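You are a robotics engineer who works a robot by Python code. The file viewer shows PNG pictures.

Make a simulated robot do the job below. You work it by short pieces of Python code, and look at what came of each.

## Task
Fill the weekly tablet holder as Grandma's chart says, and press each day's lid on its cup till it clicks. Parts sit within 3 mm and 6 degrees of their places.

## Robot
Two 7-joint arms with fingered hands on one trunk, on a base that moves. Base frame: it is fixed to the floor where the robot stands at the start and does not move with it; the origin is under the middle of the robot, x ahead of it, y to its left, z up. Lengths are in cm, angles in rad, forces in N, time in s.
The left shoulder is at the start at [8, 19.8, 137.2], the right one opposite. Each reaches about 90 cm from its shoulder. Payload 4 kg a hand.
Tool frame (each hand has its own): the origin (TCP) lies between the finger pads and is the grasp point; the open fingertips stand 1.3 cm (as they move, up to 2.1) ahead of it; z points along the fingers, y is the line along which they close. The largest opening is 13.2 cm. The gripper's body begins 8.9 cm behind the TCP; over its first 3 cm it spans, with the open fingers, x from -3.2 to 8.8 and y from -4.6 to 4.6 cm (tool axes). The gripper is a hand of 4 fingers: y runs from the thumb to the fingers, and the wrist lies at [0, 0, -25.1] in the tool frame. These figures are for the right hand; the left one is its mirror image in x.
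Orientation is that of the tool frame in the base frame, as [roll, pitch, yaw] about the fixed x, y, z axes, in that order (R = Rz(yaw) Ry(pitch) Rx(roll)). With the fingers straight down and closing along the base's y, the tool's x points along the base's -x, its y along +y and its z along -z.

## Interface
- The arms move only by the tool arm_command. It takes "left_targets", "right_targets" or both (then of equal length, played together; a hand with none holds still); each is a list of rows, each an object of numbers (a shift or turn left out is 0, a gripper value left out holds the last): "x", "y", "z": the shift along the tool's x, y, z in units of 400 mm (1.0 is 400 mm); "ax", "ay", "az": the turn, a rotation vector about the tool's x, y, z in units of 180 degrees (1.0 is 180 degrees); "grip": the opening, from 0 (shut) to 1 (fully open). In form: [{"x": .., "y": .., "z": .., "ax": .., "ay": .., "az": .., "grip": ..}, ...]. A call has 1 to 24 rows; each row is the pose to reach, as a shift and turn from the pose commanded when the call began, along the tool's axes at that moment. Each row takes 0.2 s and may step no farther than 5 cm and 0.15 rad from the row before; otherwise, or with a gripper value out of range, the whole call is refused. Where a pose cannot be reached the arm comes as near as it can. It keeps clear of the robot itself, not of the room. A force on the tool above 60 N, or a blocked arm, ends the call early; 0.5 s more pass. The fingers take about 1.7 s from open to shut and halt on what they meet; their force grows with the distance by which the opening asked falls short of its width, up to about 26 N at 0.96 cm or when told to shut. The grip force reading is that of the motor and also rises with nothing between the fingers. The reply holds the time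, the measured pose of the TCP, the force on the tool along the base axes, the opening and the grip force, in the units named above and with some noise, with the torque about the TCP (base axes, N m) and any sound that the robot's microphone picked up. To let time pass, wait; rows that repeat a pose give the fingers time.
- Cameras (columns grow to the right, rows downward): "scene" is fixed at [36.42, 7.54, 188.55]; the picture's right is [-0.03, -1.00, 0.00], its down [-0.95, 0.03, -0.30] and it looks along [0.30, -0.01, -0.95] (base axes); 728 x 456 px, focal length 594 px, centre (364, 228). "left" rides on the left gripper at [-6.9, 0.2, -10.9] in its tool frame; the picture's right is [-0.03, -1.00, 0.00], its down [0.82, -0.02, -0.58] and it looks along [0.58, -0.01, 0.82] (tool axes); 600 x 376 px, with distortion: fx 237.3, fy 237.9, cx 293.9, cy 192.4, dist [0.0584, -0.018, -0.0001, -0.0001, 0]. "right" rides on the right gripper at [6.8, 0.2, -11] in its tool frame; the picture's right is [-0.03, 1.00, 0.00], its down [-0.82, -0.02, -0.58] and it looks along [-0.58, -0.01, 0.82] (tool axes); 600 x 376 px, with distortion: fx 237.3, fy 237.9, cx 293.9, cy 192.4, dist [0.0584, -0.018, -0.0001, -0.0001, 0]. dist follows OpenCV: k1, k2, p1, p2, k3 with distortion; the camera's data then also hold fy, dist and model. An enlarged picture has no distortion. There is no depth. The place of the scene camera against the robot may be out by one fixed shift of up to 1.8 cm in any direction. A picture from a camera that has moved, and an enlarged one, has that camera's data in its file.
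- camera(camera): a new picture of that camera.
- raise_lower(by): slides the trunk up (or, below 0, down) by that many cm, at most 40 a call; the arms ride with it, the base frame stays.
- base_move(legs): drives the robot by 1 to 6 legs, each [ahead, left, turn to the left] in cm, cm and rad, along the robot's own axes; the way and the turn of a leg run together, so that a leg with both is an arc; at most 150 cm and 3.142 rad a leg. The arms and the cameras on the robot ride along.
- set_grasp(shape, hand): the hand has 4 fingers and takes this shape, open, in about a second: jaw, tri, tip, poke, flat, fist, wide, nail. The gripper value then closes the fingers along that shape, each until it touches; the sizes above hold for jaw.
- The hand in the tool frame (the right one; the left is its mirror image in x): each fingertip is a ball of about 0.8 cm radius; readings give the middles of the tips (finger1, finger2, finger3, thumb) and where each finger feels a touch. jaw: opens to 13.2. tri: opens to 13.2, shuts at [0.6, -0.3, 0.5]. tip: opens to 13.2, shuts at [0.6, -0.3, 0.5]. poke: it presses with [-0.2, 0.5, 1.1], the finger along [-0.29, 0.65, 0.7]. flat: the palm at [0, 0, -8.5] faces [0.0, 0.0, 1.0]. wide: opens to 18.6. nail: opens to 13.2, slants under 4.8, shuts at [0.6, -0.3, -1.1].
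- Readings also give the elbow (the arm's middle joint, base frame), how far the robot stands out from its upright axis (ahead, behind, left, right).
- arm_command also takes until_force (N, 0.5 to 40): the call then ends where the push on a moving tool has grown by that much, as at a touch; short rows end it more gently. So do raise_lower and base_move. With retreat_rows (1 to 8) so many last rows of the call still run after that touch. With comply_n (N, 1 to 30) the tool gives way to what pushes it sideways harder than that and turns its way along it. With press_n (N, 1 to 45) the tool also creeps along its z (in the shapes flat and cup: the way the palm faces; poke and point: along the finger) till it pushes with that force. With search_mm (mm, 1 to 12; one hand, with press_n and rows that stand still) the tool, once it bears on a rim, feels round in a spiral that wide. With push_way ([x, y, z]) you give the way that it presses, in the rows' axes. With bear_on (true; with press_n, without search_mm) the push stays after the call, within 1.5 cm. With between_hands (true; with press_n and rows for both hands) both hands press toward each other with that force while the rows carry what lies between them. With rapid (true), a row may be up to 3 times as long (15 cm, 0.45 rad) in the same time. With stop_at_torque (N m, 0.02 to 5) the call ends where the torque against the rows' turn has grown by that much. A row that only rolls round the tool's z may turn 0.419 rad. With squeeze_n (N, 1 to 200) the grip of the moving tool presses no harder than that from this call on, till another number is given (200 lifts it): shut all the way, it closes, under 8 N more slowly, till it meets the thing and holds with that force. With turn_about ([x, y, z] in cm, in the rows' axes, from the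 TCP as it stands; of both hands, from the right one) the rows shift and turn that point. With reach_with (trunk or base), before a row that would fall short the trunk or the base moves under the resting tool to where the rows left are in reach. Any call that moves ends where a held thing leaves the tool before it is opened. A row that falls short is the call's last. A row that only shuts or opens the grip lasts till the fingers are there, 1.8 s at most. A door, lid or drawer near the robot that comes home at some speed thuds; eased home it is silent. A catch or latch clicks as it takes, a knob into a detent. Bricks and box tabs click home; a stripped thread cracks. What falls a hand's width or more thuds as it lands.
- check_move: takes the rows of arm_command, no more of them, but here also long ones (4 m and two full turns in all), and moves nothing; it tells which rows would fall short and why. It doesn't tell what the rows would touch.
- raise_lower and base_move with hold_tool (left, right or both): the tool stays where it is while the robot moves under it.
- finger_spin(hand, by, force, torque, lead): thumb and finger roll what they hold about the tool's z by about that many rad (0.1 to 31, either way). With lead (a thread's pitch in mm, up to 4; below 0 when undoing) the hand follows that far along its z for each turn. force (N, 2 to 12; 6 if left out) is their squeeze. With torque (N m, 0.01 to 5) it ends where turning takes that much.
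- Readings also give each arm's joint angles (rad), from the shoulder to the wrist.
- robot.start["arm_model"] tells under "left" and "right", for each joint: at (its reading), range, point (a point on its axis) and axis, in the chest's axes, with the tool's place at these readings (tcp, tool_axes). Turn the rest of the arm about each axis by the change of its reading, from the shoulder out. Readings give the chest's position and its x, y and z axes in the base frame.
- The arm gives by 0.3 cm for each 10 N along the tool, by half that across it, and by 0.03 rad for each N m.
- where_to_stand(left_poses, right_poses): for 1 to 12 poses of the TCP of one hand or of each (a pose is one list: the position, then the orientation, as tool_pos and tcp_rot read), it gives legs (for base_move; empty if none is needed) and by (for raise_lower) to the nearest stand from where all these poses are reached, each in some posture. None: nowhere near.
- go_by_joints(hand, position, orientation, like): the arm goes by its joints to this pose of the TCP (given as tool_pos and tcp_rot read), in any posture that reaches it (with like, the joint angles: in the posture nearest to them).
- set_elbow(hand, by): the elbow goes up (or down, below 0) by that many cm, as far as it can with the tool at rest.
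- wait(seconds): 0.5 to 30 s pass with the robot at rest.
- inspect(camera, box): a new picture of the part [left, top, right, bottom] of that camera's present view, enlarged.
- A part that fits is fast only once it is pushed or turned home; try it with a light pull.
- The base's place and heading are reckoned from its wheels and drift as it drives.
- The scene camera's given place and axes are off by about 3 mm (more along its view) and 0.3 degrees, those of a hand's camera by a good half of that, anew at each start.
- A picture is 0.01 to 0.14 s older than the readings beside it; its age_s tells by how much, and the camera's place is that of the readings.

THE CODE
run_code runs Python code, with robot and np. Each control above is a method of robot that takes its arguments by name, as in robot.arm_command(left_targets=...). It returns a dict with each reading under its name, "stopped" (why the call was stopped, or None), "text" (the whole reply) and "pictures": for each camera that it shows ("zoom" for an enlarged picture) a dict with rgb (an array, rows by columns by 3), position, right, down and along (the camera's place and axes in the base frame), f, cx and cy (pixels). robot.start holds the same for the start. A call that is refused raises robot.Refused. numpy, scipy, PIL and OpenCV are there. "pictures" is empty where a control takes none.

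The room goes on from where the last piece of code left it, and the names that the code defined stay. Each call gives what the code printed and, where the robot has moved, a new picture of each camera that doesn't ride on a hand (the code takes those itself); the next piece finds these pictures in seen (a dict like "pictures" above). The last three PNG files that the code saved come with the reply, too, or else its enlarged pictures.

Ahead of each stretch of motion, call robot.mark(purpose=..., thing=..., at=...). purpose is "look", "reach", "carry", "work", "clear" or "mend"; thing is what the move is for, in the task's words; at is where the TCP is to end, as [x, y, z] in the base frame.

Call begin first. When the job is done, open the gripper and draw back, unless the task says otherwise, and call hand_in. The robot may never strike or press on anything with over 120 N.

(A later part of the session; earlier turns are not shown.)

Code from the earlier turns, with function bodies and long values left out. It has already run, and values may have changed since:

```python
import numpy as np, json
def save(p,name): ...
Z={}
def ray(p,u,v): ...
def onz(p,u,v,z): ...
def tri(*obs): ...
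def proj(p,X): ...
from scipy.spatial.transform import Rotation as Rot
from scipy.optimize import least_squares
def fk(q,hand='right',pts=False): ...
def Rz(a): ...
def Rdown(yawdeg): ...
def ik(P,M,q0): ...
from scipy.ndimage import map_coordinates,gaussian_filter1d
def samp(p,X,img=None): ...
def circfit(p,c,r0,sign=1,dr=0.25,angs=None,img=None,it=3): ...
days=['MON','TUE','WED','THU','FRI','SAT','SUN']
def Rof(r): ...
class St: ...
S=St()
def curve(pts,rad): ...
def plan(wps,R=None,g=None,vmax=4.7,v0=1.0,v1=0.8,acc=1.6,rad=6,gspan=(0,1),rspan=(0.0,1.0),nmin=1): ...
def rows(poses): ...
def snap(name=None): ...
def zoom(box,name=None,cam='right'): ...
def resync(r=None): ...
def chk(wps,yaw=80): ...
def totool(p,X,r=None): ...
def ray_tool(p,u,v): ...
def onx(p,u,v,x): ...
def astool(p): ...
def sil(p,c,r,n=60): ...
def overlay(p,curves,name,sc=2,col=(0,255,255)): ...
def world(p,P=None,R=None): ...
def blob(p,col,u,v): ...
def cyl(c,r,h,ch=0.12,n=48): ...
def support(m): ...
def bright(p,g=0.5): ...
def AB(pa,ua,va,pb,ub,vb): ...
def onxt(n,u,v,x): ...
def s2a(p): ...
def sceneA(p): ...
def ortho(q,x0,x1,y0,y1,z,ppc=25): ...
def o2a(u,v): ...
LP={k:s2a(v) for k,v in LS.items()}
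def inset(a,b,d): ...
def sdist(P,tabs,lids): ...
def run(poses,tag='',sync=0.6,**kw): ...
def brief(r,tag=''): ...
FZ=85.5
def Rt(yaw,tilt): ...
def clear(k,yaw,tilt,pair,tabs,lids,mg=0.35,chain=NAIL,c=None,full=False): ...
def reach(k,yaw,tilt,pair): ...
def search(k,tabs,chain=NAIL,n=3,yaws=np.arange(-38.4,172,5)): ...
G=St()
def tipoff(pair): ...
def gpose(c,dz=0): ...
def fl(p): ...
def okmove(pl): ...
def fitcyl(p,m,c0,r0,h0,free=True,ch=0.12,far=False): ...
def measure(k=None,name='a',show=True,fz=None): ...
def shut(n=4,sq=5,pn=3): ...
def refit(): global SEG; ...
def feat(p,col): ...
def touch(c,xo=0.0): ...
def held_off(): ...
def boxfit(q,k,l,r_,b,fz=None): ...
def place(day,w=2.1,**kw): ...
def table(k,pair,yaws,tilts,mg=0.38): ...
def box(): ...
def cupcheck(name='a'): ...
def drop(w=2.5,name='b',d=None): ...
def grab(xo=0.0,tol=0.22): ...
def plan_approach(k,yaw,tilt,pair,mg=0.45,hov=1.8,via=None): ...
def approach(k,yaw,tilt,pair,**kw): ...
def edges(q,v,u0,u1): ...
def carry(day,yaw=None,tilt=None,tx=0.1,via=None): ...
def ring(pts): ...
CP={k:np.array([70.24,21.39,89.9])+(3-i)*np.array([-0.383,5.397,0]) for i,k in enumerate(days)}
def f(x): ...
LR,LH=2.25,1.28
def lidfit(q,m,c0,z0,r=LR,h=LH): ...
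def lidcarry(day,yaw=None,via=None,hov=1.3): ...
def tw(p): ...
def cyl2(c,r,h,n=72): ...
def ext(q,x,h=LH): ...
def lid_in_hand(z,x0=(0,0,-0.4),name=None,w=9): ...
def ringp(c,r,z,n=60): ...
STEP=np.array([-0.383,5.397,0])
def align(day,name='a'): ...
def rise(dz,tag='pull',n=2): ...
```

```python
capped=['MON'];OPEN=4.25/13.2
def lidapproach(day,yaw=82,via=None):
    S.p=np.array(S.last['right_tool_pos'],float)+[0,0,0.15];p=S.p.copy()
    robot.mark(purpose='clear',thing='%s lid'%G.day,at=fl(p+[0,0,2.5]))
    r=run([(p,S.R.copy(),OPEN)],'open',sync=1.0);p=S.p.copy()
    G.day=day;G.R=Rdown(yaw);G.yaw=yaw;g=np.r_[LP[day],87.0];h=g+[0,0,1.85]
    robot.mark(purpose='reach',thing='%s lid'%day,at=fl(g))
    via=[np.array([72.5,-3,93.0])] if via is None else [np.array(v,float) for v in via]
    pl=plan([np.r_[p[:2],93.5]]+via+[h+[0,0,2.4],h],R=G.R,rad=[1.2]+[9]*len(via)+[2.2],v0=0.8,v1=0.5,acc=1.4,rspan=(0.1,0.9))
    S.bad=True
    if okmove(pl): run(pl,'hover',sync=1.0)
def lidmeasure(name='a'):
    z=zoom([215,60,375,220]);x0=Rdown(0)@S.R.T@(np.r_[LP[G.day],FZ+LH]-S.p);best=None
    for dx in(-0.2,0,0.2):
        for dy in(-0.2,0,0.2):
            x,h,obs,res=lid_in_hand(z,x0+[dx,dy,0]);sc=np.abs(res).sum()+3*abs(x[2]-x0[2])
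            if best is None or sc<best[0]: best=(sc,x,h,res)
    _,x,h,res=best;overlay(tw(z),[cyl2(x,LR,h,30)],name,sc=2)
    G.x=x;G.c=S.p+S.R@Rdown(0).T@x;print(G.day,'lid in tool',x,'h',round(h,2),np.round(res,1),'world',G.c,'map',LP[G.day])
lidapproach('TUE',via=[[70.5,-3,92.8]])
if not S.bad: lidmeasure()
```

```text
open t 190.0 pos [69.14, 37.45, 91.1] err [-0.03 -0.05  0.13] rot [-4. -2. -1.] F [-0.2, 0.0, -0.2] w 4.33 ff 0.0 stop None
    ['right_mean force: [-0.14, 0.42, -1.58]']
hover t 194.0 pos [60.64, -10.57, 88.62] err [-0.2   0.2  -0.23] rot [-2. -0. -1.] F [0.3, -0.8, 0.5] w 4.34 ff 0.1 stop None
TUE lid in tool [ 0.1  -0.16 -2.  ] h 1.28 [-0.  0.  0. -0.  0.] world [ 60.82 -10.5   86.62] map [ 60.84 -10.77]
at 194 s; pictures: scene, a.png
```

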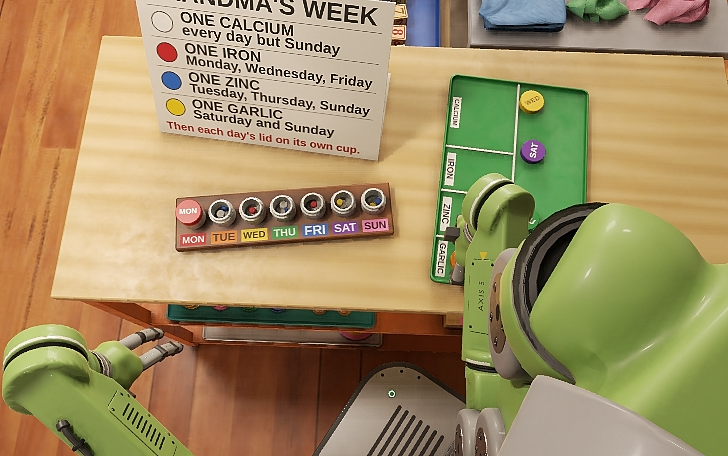

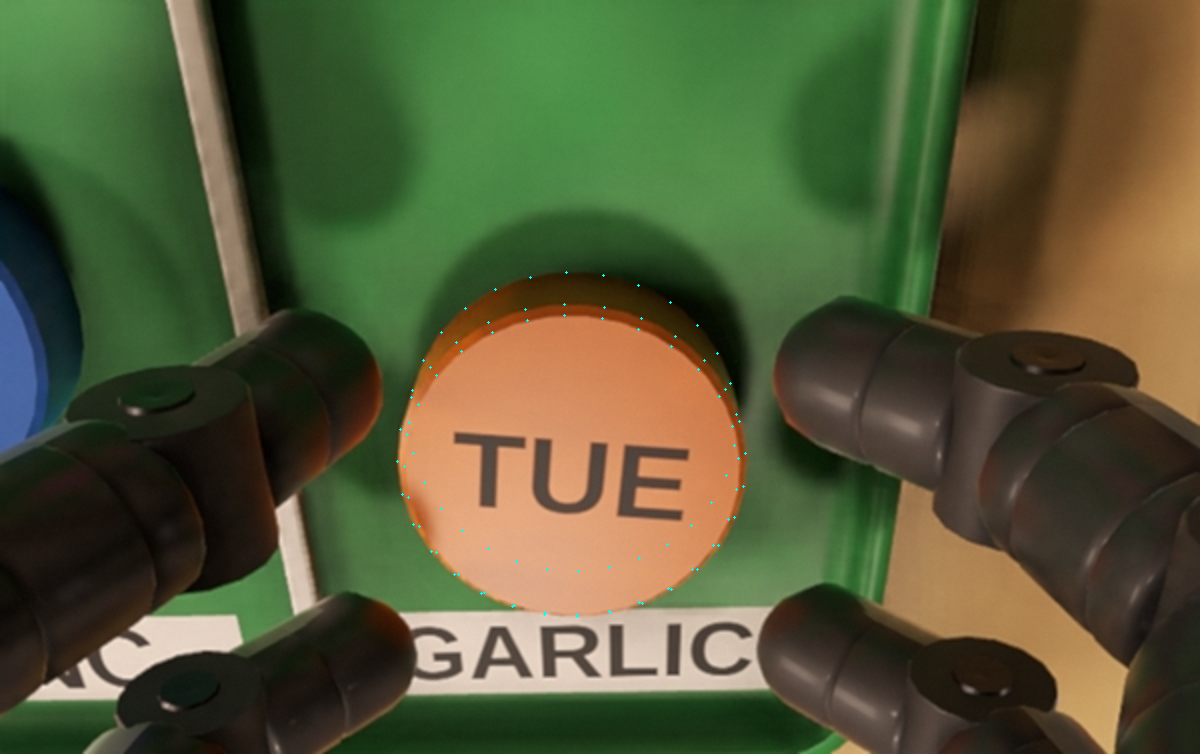

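```python
def lidgrab():
    p=S.p.copy();d=np.r_[(G.c-p)[:2],0];D=-G.x[2]-0.03
    r=run([(p+d*f-[0,0,dz],G.R,None) for f,dz in((0.8,0.25),(1,0.7),(1,D-0.6),(1,D-0.2),(1,D))],'down',until_force=3,sync=1.0)
    G.ok=r['right_tool_pos'][2]<87.3
    if G.ok:
        r=run([(S.p.copy(),G.R,0.0)],'shut',squeeze_n=14,sync=0.5);print('   ',r['right_fingertips'])
        z=zoom([215,75,375,235],'b');print('    lid in hand',lid_in_hand(z,(0,0,-0.1))[:2])
lidgrab()
if G.ok:
    lidcarry('TUE',via=[np.r_[S.p[:2]+[0.5,0],90.2],np.array([70.5,-3.5,94.0])],hov=1.1)
    if not S.bad: align('TUE')
```

```text
down t 195.8 pos [60.97, -10.67, 86.89] err [ 0.15 -0.17  0.24] rot [-2.  1. -3.] F [-0.1, -0.2, 1.7] w 4.35 ff 0.2 stop stopped in row 5 (right hand): the force on the tool changed by as much as was asked; the commanded pose now lies on the row's line, as far along as the tool got
    ['right_touch: [[1.83, 2.84, 1.39], -, [-1.84, -2.87, 1.37], -]', "stopped in row 5 (right hand): the force on the tool changed by as much as was asked; the commanded pose now lies on the row's line, as far along as the tool got"]
shut t 197.2 pos [60.97, -10.68, 86.85] err [ 0.   -0.01 -0.04] rot [-1.  2. -3.] F [-0.4, -0.2, -0.1] w 2.79 ff 13.7 stop None
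    ['right_mean force: [-0.15, 0.11, 1.24]', 'right_touch: [[1.34, 1.66, 0.42], [-1.53, 1.8, 0.47], [-1.67, -1.68, 0.35], [1.64, -1.33, 0.42]]']
    [[1.84, 1.92, 0.33], [-1.76, 2.11, 0.37], [-1.76, -2.16, 0.47], [1.84, -1.79, 0.44]]
    lid in hand (array([0.07, 0.02, 0.06]), np.float64(1.299653933652474))
carry t 200.9 pos [69.51, 32.31, 92.77] err [0.04 0.13 0.24] rot [ 1.  5. -4.] F [0.2, -0.4, 0.6] w 2.76 ff 13.9 stop None
    ['right_touch: [[1.41, 1.57, 0.35], [-1.5, 1.72, 0.34], [-1.49, -1.78, 0.41], [1.57, -1.55, 0.26]]']
    16 rows [[1.84, 1.92, 0.33], [-1.81, 2.02, 0.42], [-1.76, -2.16, 0.47], [1.84, -1.79, 0.44]]
lid in hand [ 0.01 -0.01 -0.05] 1.2 [ 0.5 -0.5 -0.5  0.5 -0.8] | next cup [69.92 26.77 89.9 ] 1.581 0.018 | cup-lid [ 0.01 -0.15] gap 1.62
at 201 s; pictures: scene, b.png, a.png
```

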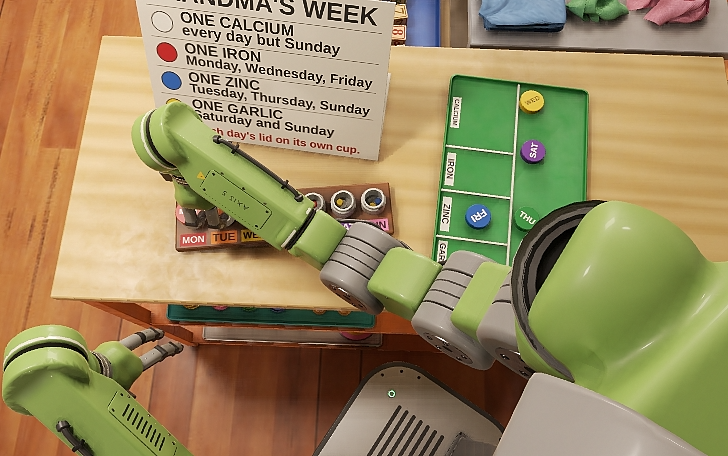

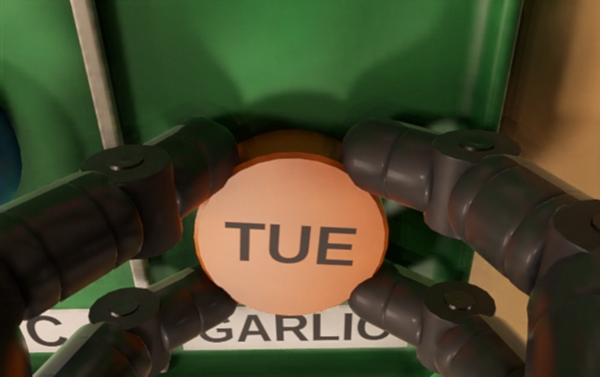

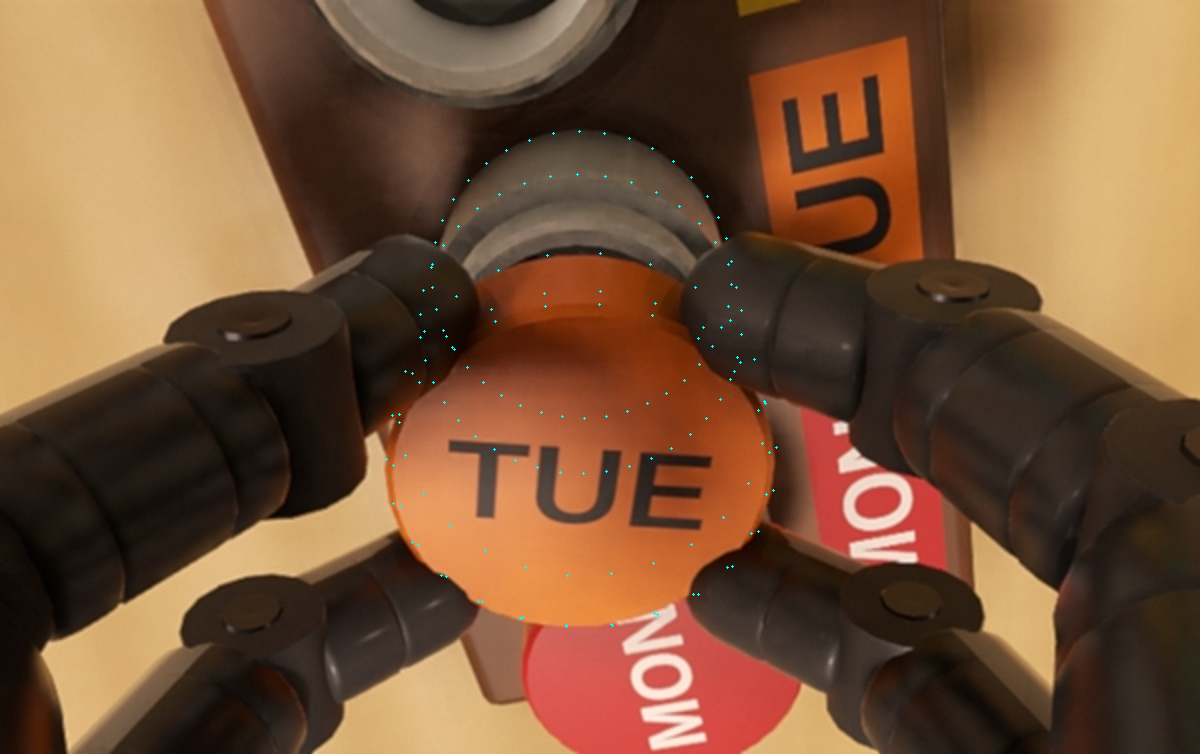

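```python
def lidrings(y):
    Rl=Rot.from_rotvec([y[3],y[4],0]).as_matrix()
    def ring(r,dz,a):
        a=np.radians(a);return y[:3]+np.stack([r*np.cos(a),r*np.sin(a),0*a-dz],1)@Rl.T
    return ring
SETS=[(LR,LH,np.linspace(155,205,11)),(LR-0.1,0,np.linspace(160,200,9)),(LR,0.1,np.linspace(165,195,5)),(LR-0.1,0,np.linspace(-22,22,9)),(LR,0.1,np.linspace(80,100,6)),(LR,0.1,np.linspace(260,280,6))]
def lidpose(z,y0,name=None):
    q=tw(z);im=np.asarray(q['rgb'],float);L=np.log(im+12);L=L-0.3*L.mean(-1,keepdims=True);y=np.array(y0,float)
    for w in(2.5,2.5,2,2):
        ring=lidrings(y);obs=[]
        for r_,dz,a in SETS:
            uv=proj(q,ring(r_,dz,a));n=proj(q,ring(r_+0.05,dz,a))-uv;tt=proj(q,ring(r_,dz,a+1))-uv;tt/=np.linalg.norm(tt,axis=1,keepdims=True)
            n=n-tt*(n*tt).sum(1,keepdims=True);n/=np.linalg.norm(n,axis=1,keepdims=True);t=np.arange(-w-1.5,w+1.51,0.25)
            P=uv[:,None,None,:]+t[None,:,None,None]*n[:,None,None,:]+np.arange(-3,4)[None,None,:,None]*tt[:,None,None,:]
            pr=np.stack([map_coordinates(L[...,c],[P[...,1]-0.5,P[...,0]-0.5],order=1,mode='nearest').mean(2) for c in range(3)],-1)
            g=np.linalg.norm(gaussian_filter1d(pr,2.5,axis=1,order=1),axis=-1)[:,6:-6];obs.append((uv+t[6:-6][g.argmax(1)][:,None]*n,n,g.max(1)))
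        def f(y):
            ring=lidrings(y);return np.concatenate([((proj(q,ring(*s))-o[0])*o[1]).sum(1) for s,o in zip(SETS,obs)])
        o=least_squares(f,y,loss='soft_l1',f_scale=0.3);y=o.x
    if name:
        ring=lidrings(y);a=np.linspace(0,360,48);overlay(q,[ring(LR,LH,a),ring(LR,0.1,a),ring(LR-0.1,0,a)],name,sc=2)
    return y,np.abs(o.fun).mean(),np.mean([np.mean(ob[2]) for ob in obs])
def lidbest(z,x0,name=None):
    res=[lidpose(z,np.r_[x0[:2]+[dx,0],x0[2]+dz,0,t]) for t in(-0.08,-0.04,0,0.04,0.08) for dx in(-0.08,0,0.08) for dz in(-0.1,0.1)]
    y,e,gs=min(res,key=lambda a:a[1]/a[2]);lidpose(z,y,name);print('   pose',y[:3],'tilt deg',np.degrees(y[3:]),'res',round(e,2));return y
lidbest(Z['m2'],np.array([0.03,-0.03,-0.41]))
z=zoom([215,75,375,235]);y=lidbest(z,G.lid,'a')
```

```text
pose [ 0.   -0.03 -0.35] tilt deg [-0.65 -0.07] res 0.32
   pose [ 0.1  -0.01 -0.06] tilt deg [-2.98  3.2 ] res 0.41
at 201 s; pictures: a.png
```

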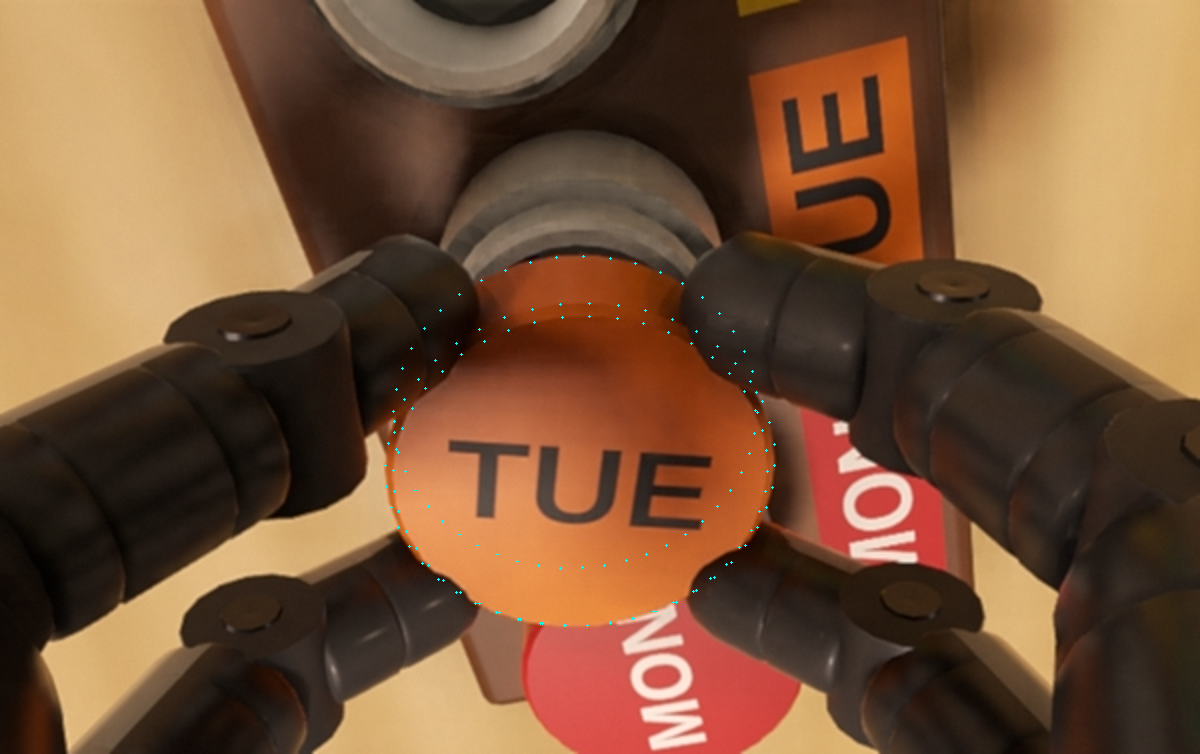

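```python
def cupnext(day):
    nb=days[days.index(day)+1];zz=zoom([205,0,365,125]);q=world(zz);best=None
    for dx in(-0.2,0,0.2):
        for dy in(-0.2,0,0.2):
            c,rr,e=circfit(q,CP[nb]+[dx,dy,0],1.6,sign=1,dr=0.15,angs=np.radians(np.linspace(-60,230,70)));sc=e+0.15*abs(rr-1.6)
            if best is None or sc<best[0]: best=(sc,c,rr,e)
    print('   next cup',best[1],round(best[2],3),round(best[3],3));return best[1]+STEP
def align(day,name='a',cup=None):
    z=zoom([215,75,375,235]);x=lid_in_hand(z,(0,0,-0.15))[0];y=lidbest(z,x)
    G.cup=cupnext(day) if cup is None else cup;G.y=y;M=S.R@Rdown(0).T;Rl=Rot.from_rotvec([y[3],y[4],0]).as_matrix();G.Rl=Rl
    G.b=y[:3]+Rl@[0,0,-LH];bw=S.p+M@G.b;G.d=(G.cup-bw)[:2];G.gap=bw[2]-89.9;G.tiltw=np.degrees(np.arccos((M@Rl)[2,2]))
    print('   cup-lid',G.d,'gap',round(G.gap,2),'lid tilt in the world',round(G.tiltw,1))
    ring=lidrings(y);a=np.linspace(0,360,36);W=lambda P:S.p+P@M.T
    overlay(world(z),[W(ring(LR,LH,a)),W(ring(LR,0.1,a)),ringp(G.cup,2.25,89.1,40),ringp(G.cup,2.3,87.25,40)],name,sc=2)
def lower(gap=0.3):
    M=Rz(np.radians(G.yaw))
    if np.degrees(np.linalg.norm(G.y[3:]))>1.5: M=M@G.Rl.T
    G.R=M@Rdown(0);t=G.cup+[0,0,gap]-M@G.b;p=S.p.copy();R0=S.R.copy();rv=Rot.from_matrix(R0.T@G.R).as_rotvec()
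    return run([(np.r_[p[:2]+(t-p)[:2]*f,p[2]+(t[2]-p[2])*fz],R0@Rot.from_rotvec(rv*f).as_matrix(),None) for f,fz in((0.65,0.4),(1,0.8),(1,1))],'lower',sync=1.0)
align('TUE');lower();align('TUE')
```

```text
pose [ 0.1  -0.01 -0.06] tilt deg [-2.73  3.21] res 0.46
   next cup [69.92 26.77 89.9 ] 1.581 0.018
   cup-lid [-0.05 -0.16] gap 1.53 lid tilt in the world 4.1
lower t 202.0 pos [69.4, 32.15, 91.49] err [-0.11  0.08 -0.05] rot [1. 2. 8.] F [0.2, 0.4, 0.5] w 2.76 ff 13.2 stop None
    ['right_touch: [[1.47, 1.59, 0.42], [-1.42, 1.72, 0.44], [-1.5, -1.72, 0.41], [1.61, -1.49, 0.39]]']
   pose [ 0.11 -0.02 -0.05] tilt deg [-2.89  1.96] res 0.52
   next cup [69.9  26.86 89.9 ] 1.558 0.02
   cup-lid [ 0.08 -0.02] gap 0.27 lid tilt in the world 1.3
at 202 s; pictures: scene, a.png
```

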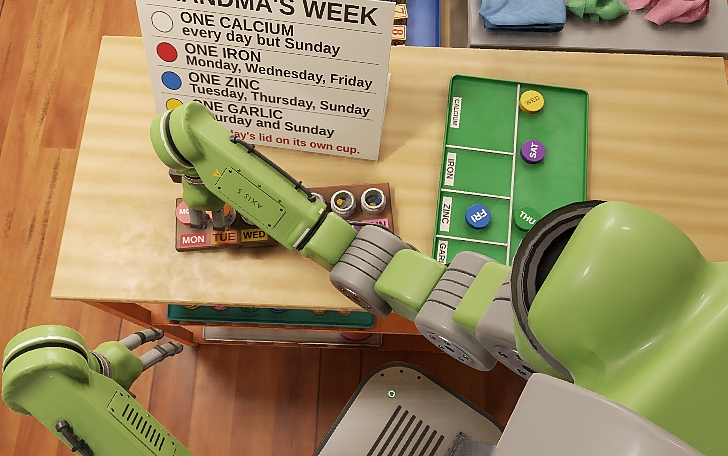

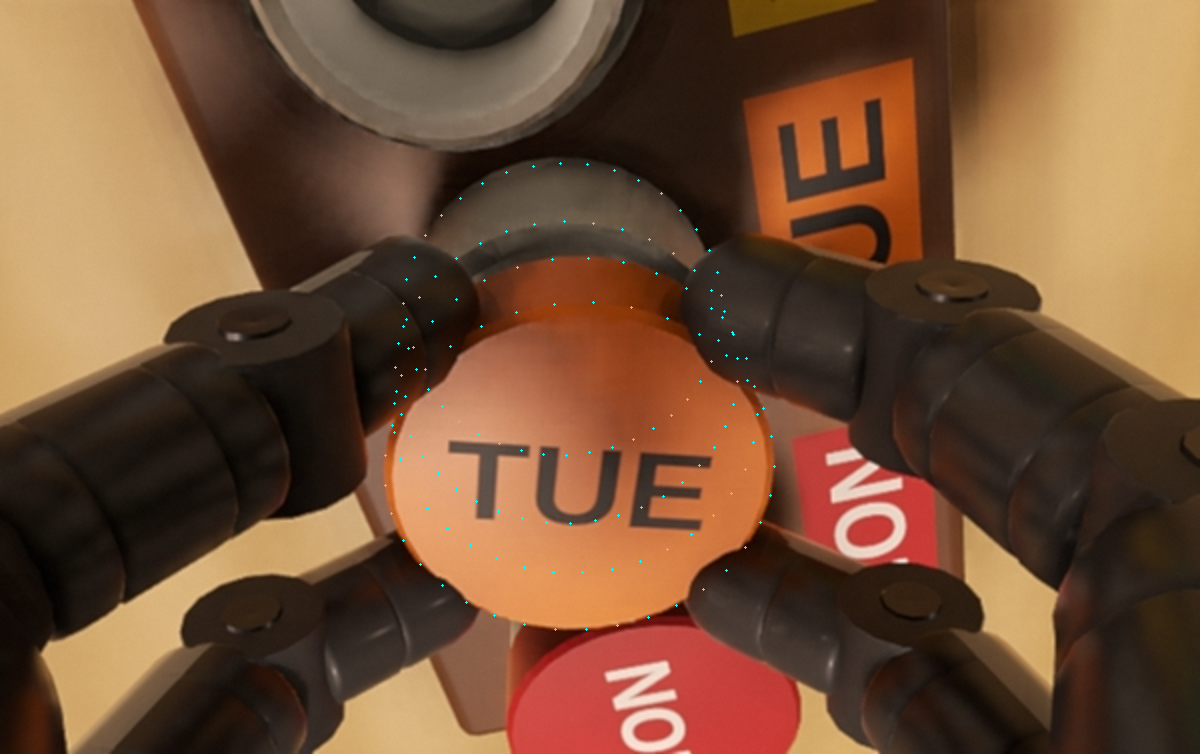

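```python
def seat():
    robot.mark(purpose='work',thing='press the %s lid on its cup'%G.day,at=fl(S.p-[0,0,1.1]))
    p=S.p+np.r_[G.d*0.8,0];z0=S.p[2];pw=[float(v) for v in S.R.T@[0,0,-1]]
    r=run([(p,G.R,None)]*4,'seat',press_n=6,push_way=pw);G.sunk=z0-S.p[2]-G.gap;print('   over the neck by',round(G.sunk,2))
    G.snap='snap' in str(r.get('heard'))
def press(n=20):
    pw=[float(v) for v in S.R.T@[0,0,-1]]
    r=run([(S.p.copy(),G.R,None)]*5,'press',press_n=n,push_way=pw);G.snap=G.snap or 'snap' in str(r.get('heard'));print('   snap',G.snap)
seat()
if G.sunk>0.55: press()
zoom([215,75,375,235],'a')
```

```text
seat t 203.3 pos [69.49, 32.04, 90.47] err [ 0.03 -0.09 -1.02] rot [ 1.  1. -1.] F [0.4, -0.3, 3.5] w 2.76 ff 14.3 stop None
    ['right_mean force: [0.2, 0.0, 0.91]', 'right_touch: [[1.44, 1.59, 0.42], [-1.54, 1.71, 0.5], [-1.48, -1.8, 0.26], [1.55, -1.63, 0.25]]']
   over the neck by 0.75
press t 204.4 pos [69.49, 32.08, 90.09] err [ 0.    0.04 -0.38] rot [ 4. -2. -6.] F [-1.6, -5.1, 18.9] w 2.85 ff 14.3 stop None
    ['right_mean force: [-0.44, -3.2, 12.95]', 'right_touch: [[1.48, 1.49, 0.21], [-1.45, 1.77, 0.31], [-1.48, -1.61, 0.26], [1.6, -1.46, 0.37]]', 'heard: snap']
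   snap True
at 204 s; pictures: scene, a.png
```

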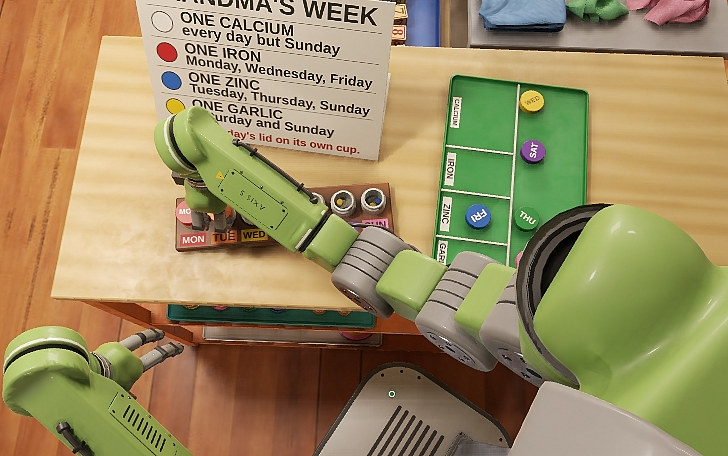

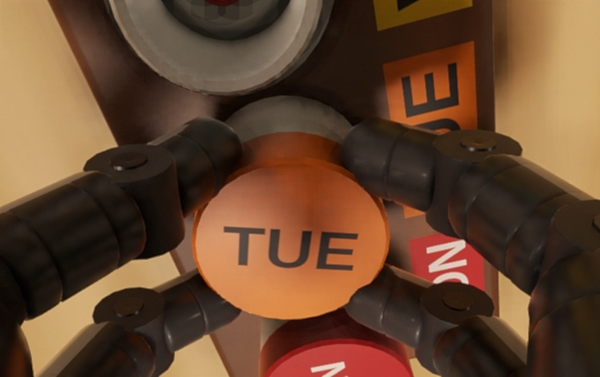

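```python
def pull():
    robot.mark(purpose='work',thing='try the %s lid with a light pull'%G.day,at=fl(S.p+[0,0,0.2]))
    p=S.p.copy();F=S.last['right_wrist_force'][2];z0=p[2]
    r=run([(p+[0,0,dz],S.R.copy(),None) for dz in(0.35,0.65,0.85,1.0,1.14,1.28,1.42,1.56,1.7)],'pull',until_force=float(F+2.0),sync=0)
    G.holds=bool(r['stopped']) and r['right_tool_pos'][2]-z0<0.6;print('   rose',round(r['right_tool_pos'][2]-z0,2),'holds',G.holds)
pull();zoom([215,75,375,235],'a')
```

```text
pull t 206.5 pos [69.57, 31.94, 90.89] err [ 0.08 -0.14 -0.9 ] rot [ 4.  3. -1.] F [0.3, 0.7, -4.4] w 2.85 ff 13.9 stop None
    ['right_touch: [[1.51, 1.49, 0.3], [-1.54, 1.62, 0.42], [-1.43, -1.7, 0.29], [1.63, -1.58, 0.33]]']
   rose 0.8 holds False
at 206 s; pictures: scene, a.png
```

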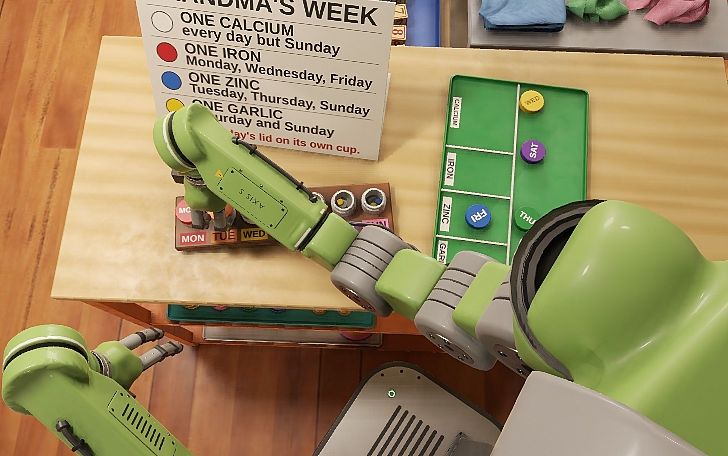

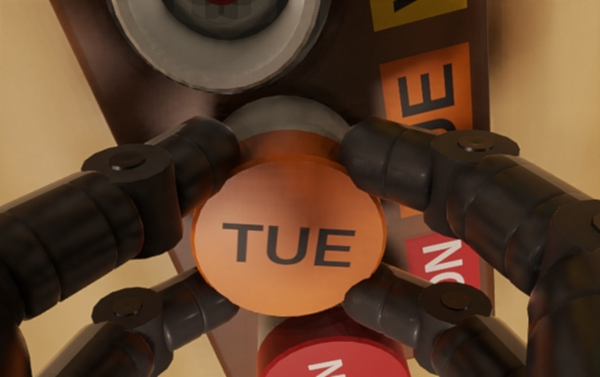

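```python
robot.mark(purpose='mend',thing='ease the holder back onto the table',at=fl(np.array(S.last['right_tool_pos'])-[0,0,0.55]))
r=rise(-0.7,'ease',n=3);capped.append('TUE')
zoom([165,170,400,265],'a',cam='scene')
```

```text
ease t 207.5 pos [69.48, 32.0, 90.3] err [-0.01 -0.08 -0.79] rot [ 4.  3. -1.] F [-1.0, -0.2, 0.7] w 2.84 ff 14.2 stop None
    ['right_mean force: [-1.34, -0.36, 1.23]', 'right_touch: [[1.55, 1.5, 0.32], [-1.48, 1.65, 0.39], [-1.51, -1.61, 0.34], [1.63, -1.52, 0.25]]']
at 208 s; pictures: scene, a.png
```

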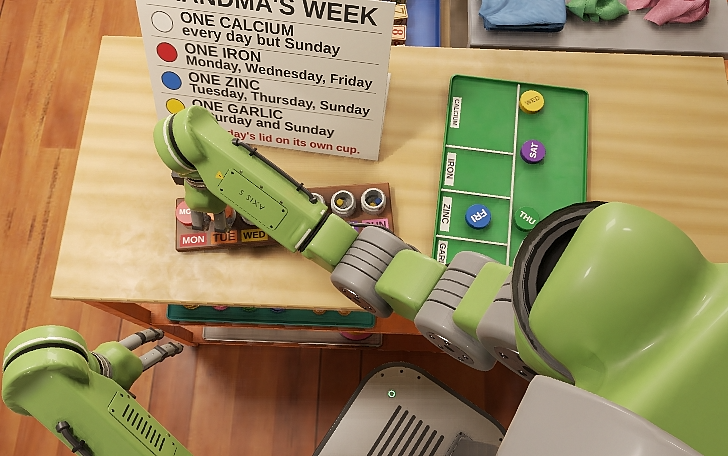

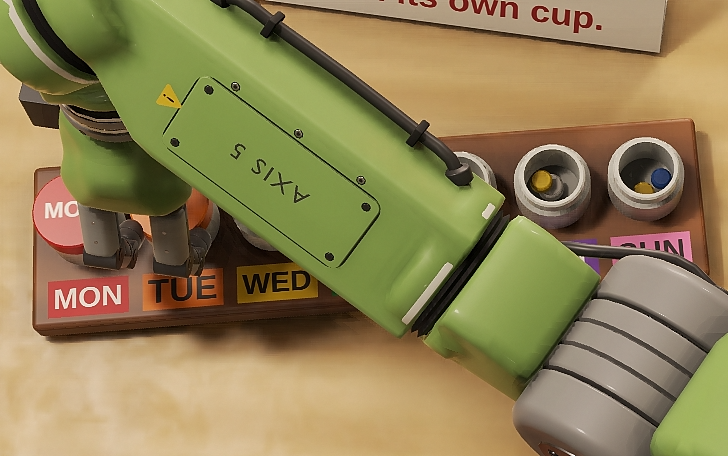

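```python
def lidapproach(day,yaw=81.6,via=None,dz=0.1):
    S.p=np.array(S.last['right_tool_pos'],float)+[0,0,dz];p=S.p.copy()
    robot.mark(purpose='clear',thing='%s lid'%G.day,at=fl(p+[0,0,2.5]))
    r=run([(p,S.R.copy(),OPEN)],'open',sync=1.0);p=S.p.copy()
    G.day=day;G.R=Rdown(yaw);G.yaw=yaw;g=np.r_[LP[day],86.9];h=g+[0,0,1.95]
    robot.mark(purpose='reach',thing='%s lid'%day,at=fl(g))
    via=[np.array([72.5,-3,93.0])] if via is None else [np.array(v,float) for v in via]
    pl=plan([np.r_[p[:2],93.5]]+via+[h+[0,0,2.4],h],R=G.R,rad=[1.2]+[9]*len(via)+[2.2],v0=0.8,v1=0.5,acc=1.4,rspan=(0.1,0.9))
    S.bad=True
    if okmove(pl): run(pl,'hover',sync=1.0)
OPEN=4.15/13.2
lidapproach('WED',dz=-0.05)
if not S.bad: lidmeasure()
```

```text
open t 208.9 pos [69.46, 31.93, 90.13] err [-0.02 -0.07 -0.12] rot [ 0.  1. -2.] F [0.6, 0.1, -0.5] w 4.28 ff 0.0 stop None
    ['right_mean force: [-0.87, -0.12, 1.25]']
hover t 213.2 pos [92.24, -25.88, 88.77] err [ 0.08 -0.03 -0.08] rot [5. 4. 2.] F [-0.2, -0.4, 0.3] w 4.23 ff 0.1 stop None
WED lid in tool [-0.12 -0.04 -1.99] h 1.27 [ 0.1 -0.1 -0.1  0.1 -0.1] world [ 92.26 -26.    86.78] map [ 92.16 -25.85]
at 213 s; pictures: scene, a.png
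```

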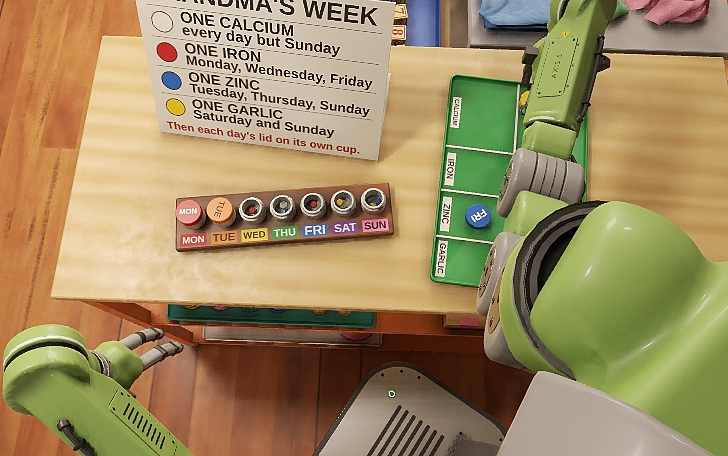

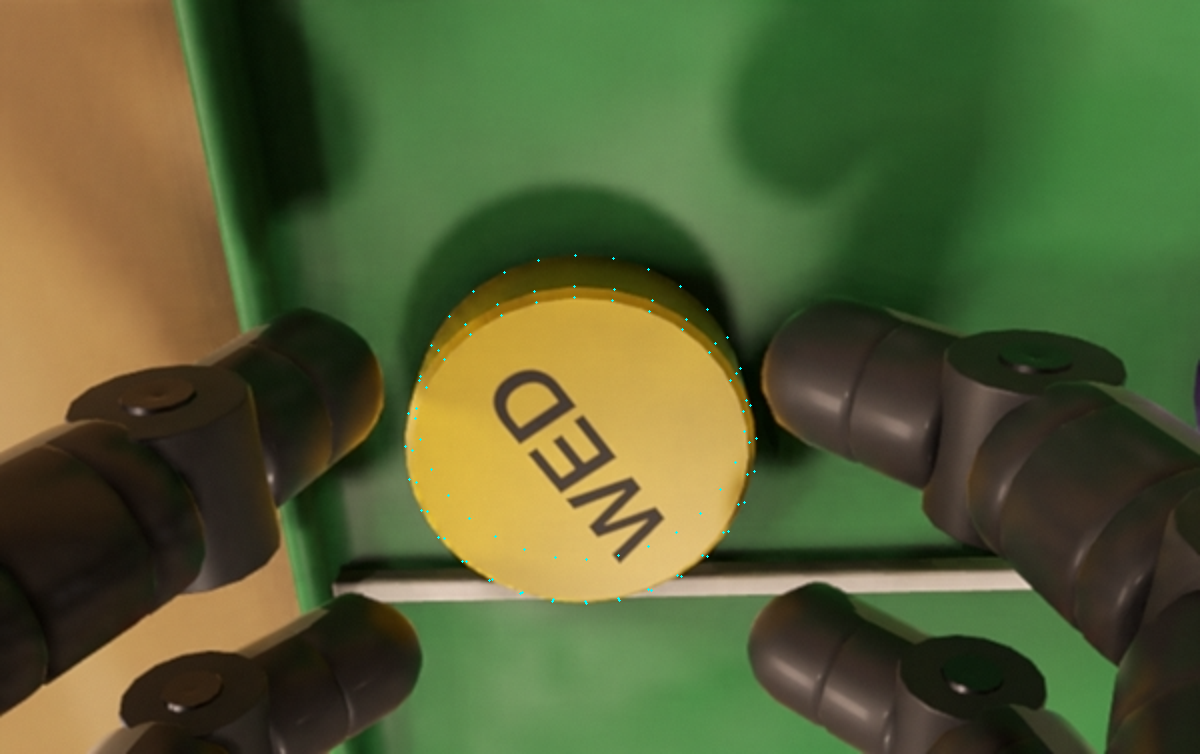

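```python
q=world(zoom([215,60,375,220]));xd,yd=G.R[:2,0],G.R[:2,1]
print('divider face',(onz(q,800/2,563/2,FZ)-G.c)[:2]@xd,(onz(q,800/2,573/2,FZ+0.25)-G.c)[:2]@xd,'wall outer',(onz(q,215/2,220/2,FZ+0.85)-G.c)[:2]@yd)
G.c[:2]+=0.14*xd+0.08*yd
lidgrab()
if G.ok:
    lidcarry('WED',hov=0.9)
    if not S.bad: align('WED')
```

```text
divider face -2.4047120923068683 -2.4198061389134646 wall outer -4.1545517652162305
down t 214.9 pos [92.14, -26.03, 86.99] err [-0.02  0.09  0.18] rot [2. 3. 2.] F [-0.3, 0.3, 2.4] w 4.19 ff 0.0 stop None
    ['right_touch: [-, -, [-1.85, -3.12, 1.2], -]']
shut t 215.6 pos [92.15, -26.04, 87.0] err [ 0.01 -0.01  0.01] rot [3. 2. 2.] F [0.4, -0.4, 2.9] w 2.95 ff 2.3 stop None
    ['right_touch: [[1.75, 2.02, 1.03], [-1.37, 1.7, 0.48], [-1.71, -2.09, 1.19], [1.4, -1.7, 0.53]]']
    [[1.83, 2.26, 0.55], [-1.81, 2.25, 0.49], [-1.72, -2.29, 0.64], [1.82, -2.35, 0.48]]
    lid in hand (array([-0.04, -0.04, -0.14]), np.float64(1.2517226034485298))
carry t 219.9 pos [70.03, 26.86, 92.09] err [ 0.17  0.07 -0.24] rot [ 1. -3.  0.] F [-0.3, -0.4, 0.3] w 2.73 ff 14.1 stop None
    ['right_touch: [[1.56, 1.51, 0.36], [-1.54, 1.44, 0.39], [-1.62, -1.58, 0.55], [1.61, -1.66, 0.39]]']
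    19 rows [[1.83, 1.9, 0.39], [-1.82, 1.95, 0.35], [-1.8, -1.9, 0.33], [1.87, -1.96, 0.4]]
   pose [ 0.01 -0.14  0.  ] tilt deg [4.05 0.99] res 0.42
   next cup [70.33 21.35 89.9 ] 1.606 0.006
   cup-lid [-0.14 -0.09] gap 0.91 lid tilt in the world 4.1
at 220 s; pictures: scene, b.png, a.png
```

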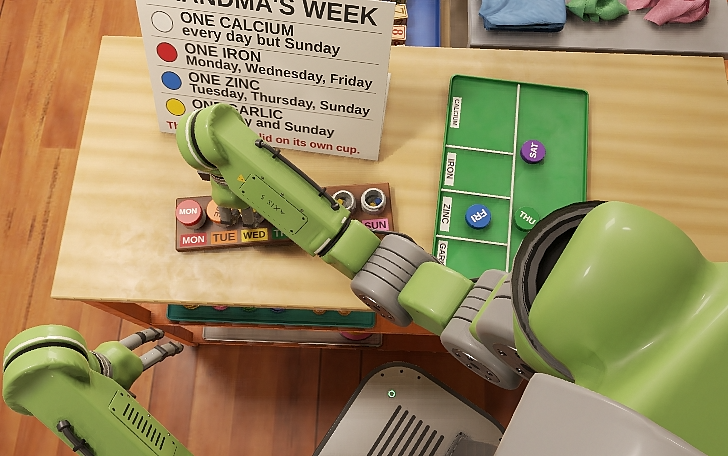

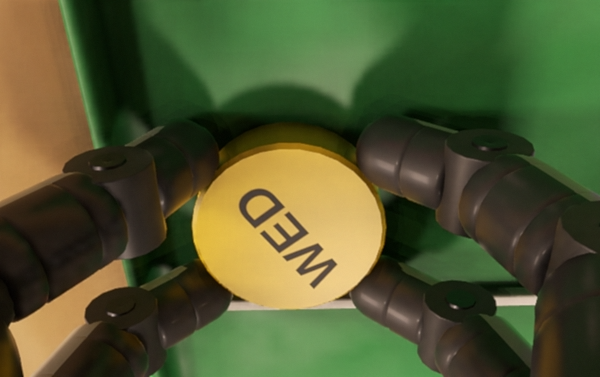

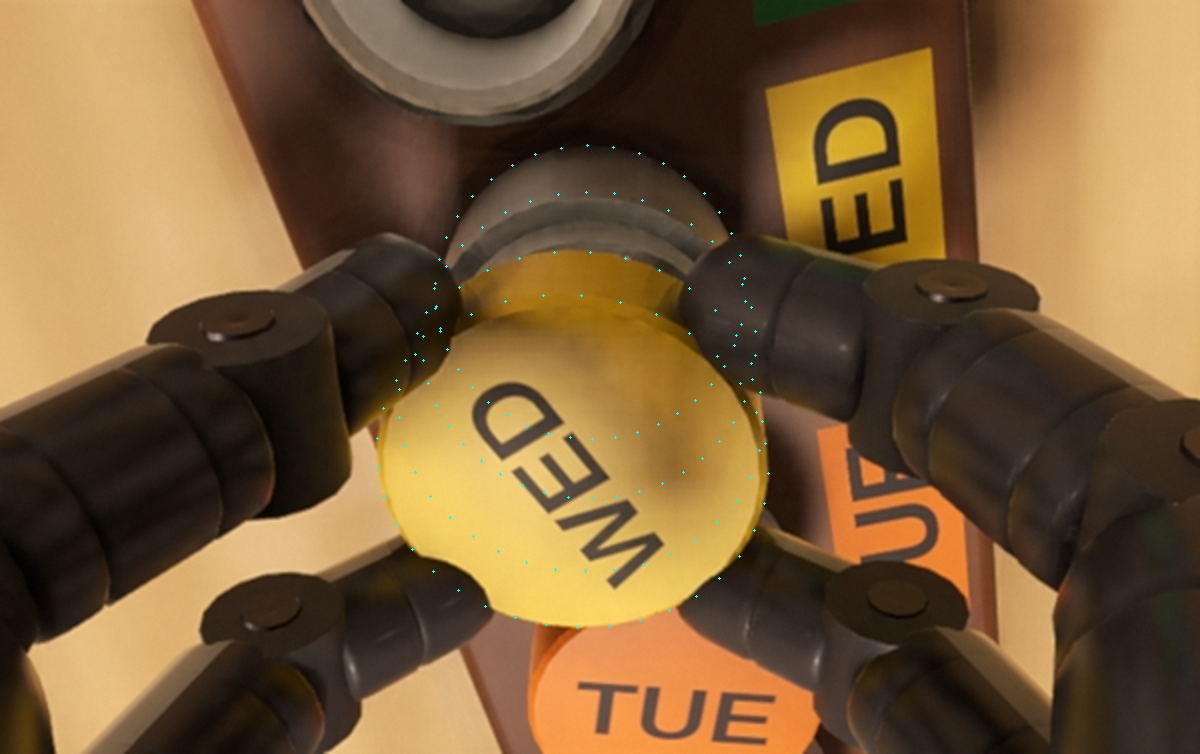

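```python
def fit_lid(cup=None):
    lower(0.28);align(G.day,cup=cup)
    if np.linalg.norm(G.d)<0.22 and G.tiltw<3:
        seat()
        if G.sunk>0.55: press()
    zoom([215,75,375,235],'b')
G.snap=False;fit_lid()
```

```text
lower t 221.0 pos [69.86, 26.77, 91.19] err [ 0.06  0.01 -0.26] rot [-2.  0. -7.] F [0.2, 0.4, -0.4] w 2.76 ff 14.0 stop None
    ['right_touch: [[1.5, 1.51, 0.46], [-1.48, 1.49, 0.29], [-1.69, -1.63, 0.47], [1.64, -1.62, 0.4]]']
   pose [-0.   -0.15  0.02] tilt deg [4.37 0.54] res 0.38
   next cup [70.35 21.23 89.9 ] 1.59 0.003
   cup-lid [-0.03 -0.12] gap 0.04 lid tilt in the world 0.5
seat t 222.3 pos [69.74, 26.69, 90.53] err [-0.1   0.02 -0.66] rot [-0. -6. -1.] F [-0.6, -0.1, 5.1] w 2.76 ff 14.0 stop None
    ['right_mean force: [-0.3, -0.26, 1.58]', 'right_touch: [[1.51, 1.49, 0.38], [-1.47, 1.43, 0.39], [-1.64, -1.6, 0.52], [1.61, -1.62, 0.39]]']
   over the neck by 0.62
press t 223.5 pos [69.68, 26.71, 90.13] err [-0.06  0.02 -0.4 ] rot [ 4. -7.  1.] F [-4.4, -6.3, 18.7] w 2.96 ff 13.7 stop None
    ['right_mean force: [-2.78, -3.66, 13.96]', 'right_touch: [[1.5, 1.54, 0.61], [-1.5, 1.47, 0.35], [-1.52, -1.71, 0.42], [1.69, -1.54, 0.23]]', 'heard: snap']
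   snap True
at 224 s; pictures: scene, a.png, b.png
```

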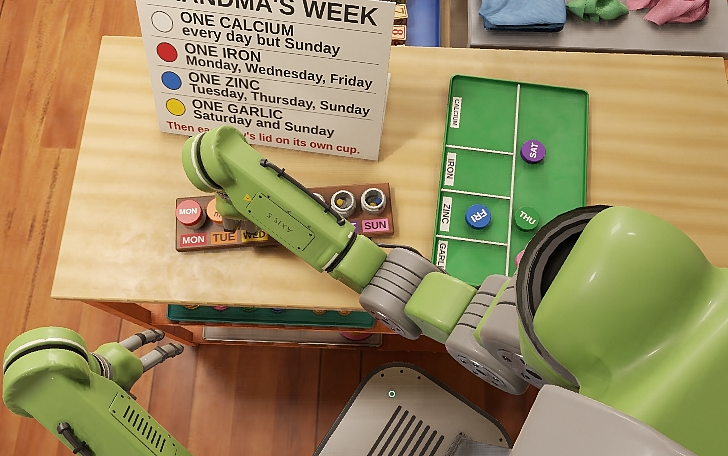

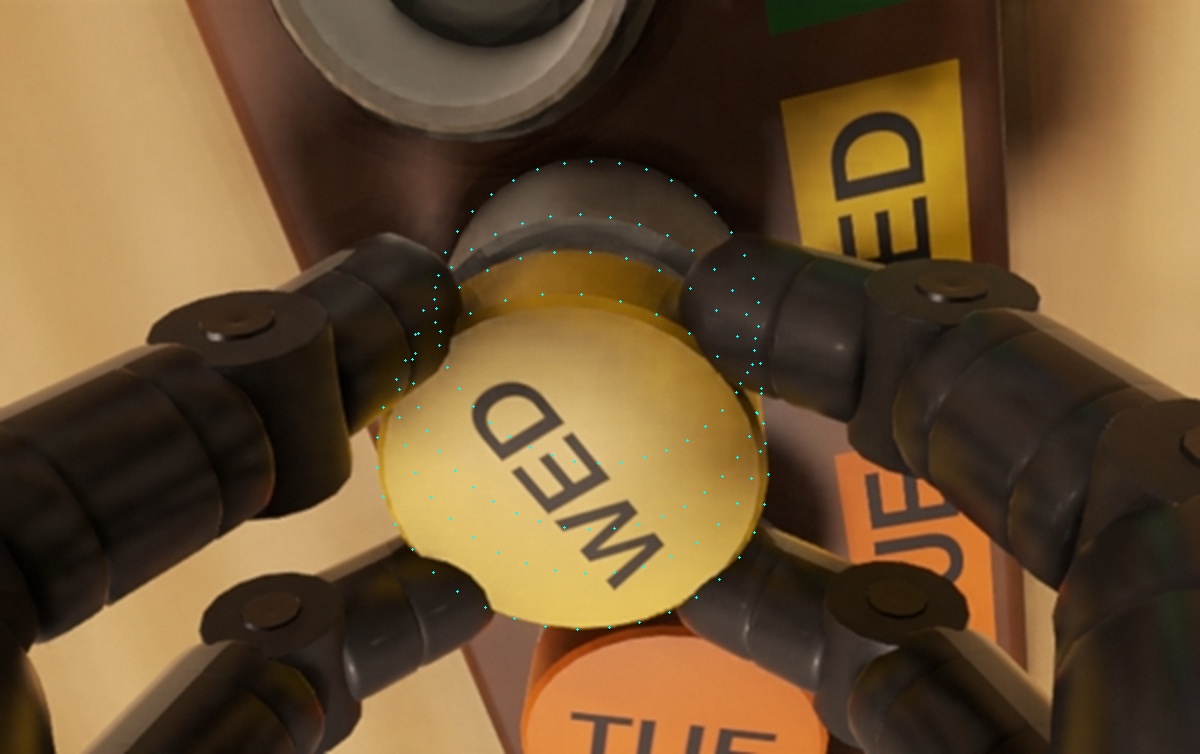

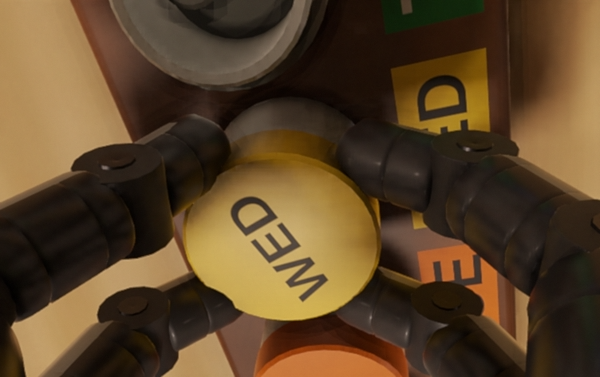

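```python
def pull(c):
    robot.mark(purpose='work',thing='try the %s lid with a light pull'%G.day,at=fl(S.p+[0,0,0.3]))
    F=S.last['right_wrist_force'][2];z0=S.p[2];dz=(F+2.0)*c
    r=rise(dz,n=3);f=r['right_wrist_force'][2]*0.5+0.5*r['right_mean force'][2]
    if f>-1.0:
        d2=min(0.35,(f+2.2)*dz/(F-f));r=rise(d2,n=1);dz+=d2;f=r['right_wrist_force'][2]*0.5+0.5*r['right_mean force'][2]
    G.holds=f<-0.9;print('   rose',round(r['right_tool_pos'][2]-z0,2),'pull',round(f,1),'compliance',round(dz/(F-f),4),'holds',G.holds)
    if G.holds: capped.append(G.day)
pull(0.054);zoom([215,75,375,235],'a')
```

```text
pull t 224.6 pos [69.76, 26.71, 90.23] err [ 0.08  0.   -1.02] rot [-1. -3. -0.] F [-2.3, -0.1, -2.8] w 2.94 ff 13.8 stop None
    ['right_mean force: [-1.71, 0.64, -1.51]', 'right_touch: [[1.46, 1.56, 0.33], [-1.63, 1.45, 0.23], [-1.67, -1.72, 0.39], [1.62, -1.76, 0.25]]']
   rose 0.1 pull -2.2 compliance 0.0536 holds True
at 225 s; pictures: scene, a.png
```

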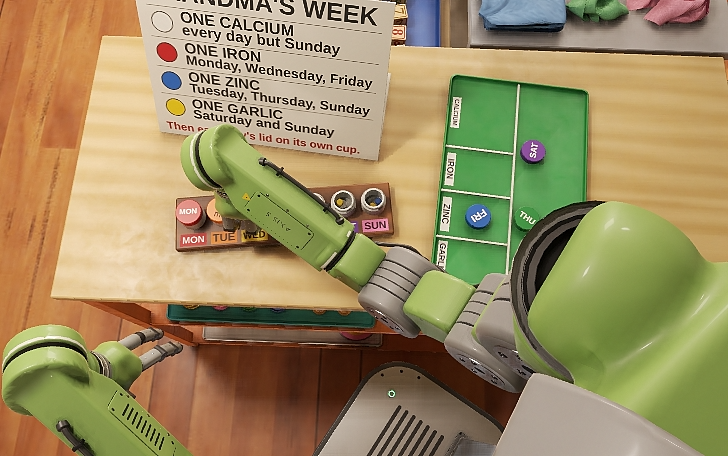

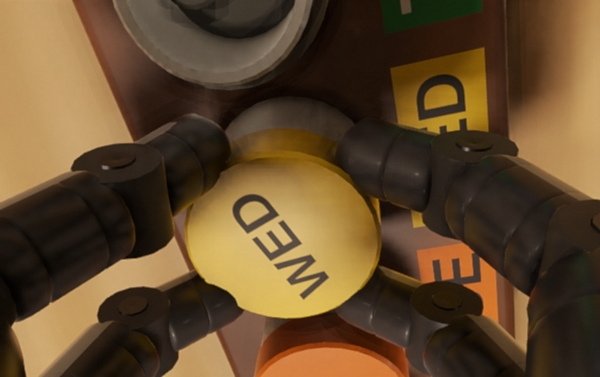

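```python
OPEN=4.25/13.2
lidapproach('THU',via=[[71.5,-3,93.0]])
if not S.bad: lidmeasure()
```

```text
open t 225.9 pos [69.73, 26.62, 90.37] err [-0.03 -0.09  0.04] rot [-3. -3.  1.] F [0.1, 0.6, -0.1] w 4.34 ff 0.1 stop None
    ['right_mean force: [-0.83, 0.26, -1.13]']
hover t 229.3 pos [68.6, -22.38, 88.86] err [0.24 0.11 0.01] rot [-4. -1.  2.] F [-0.3, 0.3, 0.1] w 4.37 ff 0.0 stop None
THU lid in tool [-0.31  0.22 -1.59] h 1.2 [ 0.6 -0.6 -0.6  0.7 -0.8] world [ 68.33 -22.66  87.27] map [ 68.36 -22.49]
at 229 s; pictures: scene, a.png
```

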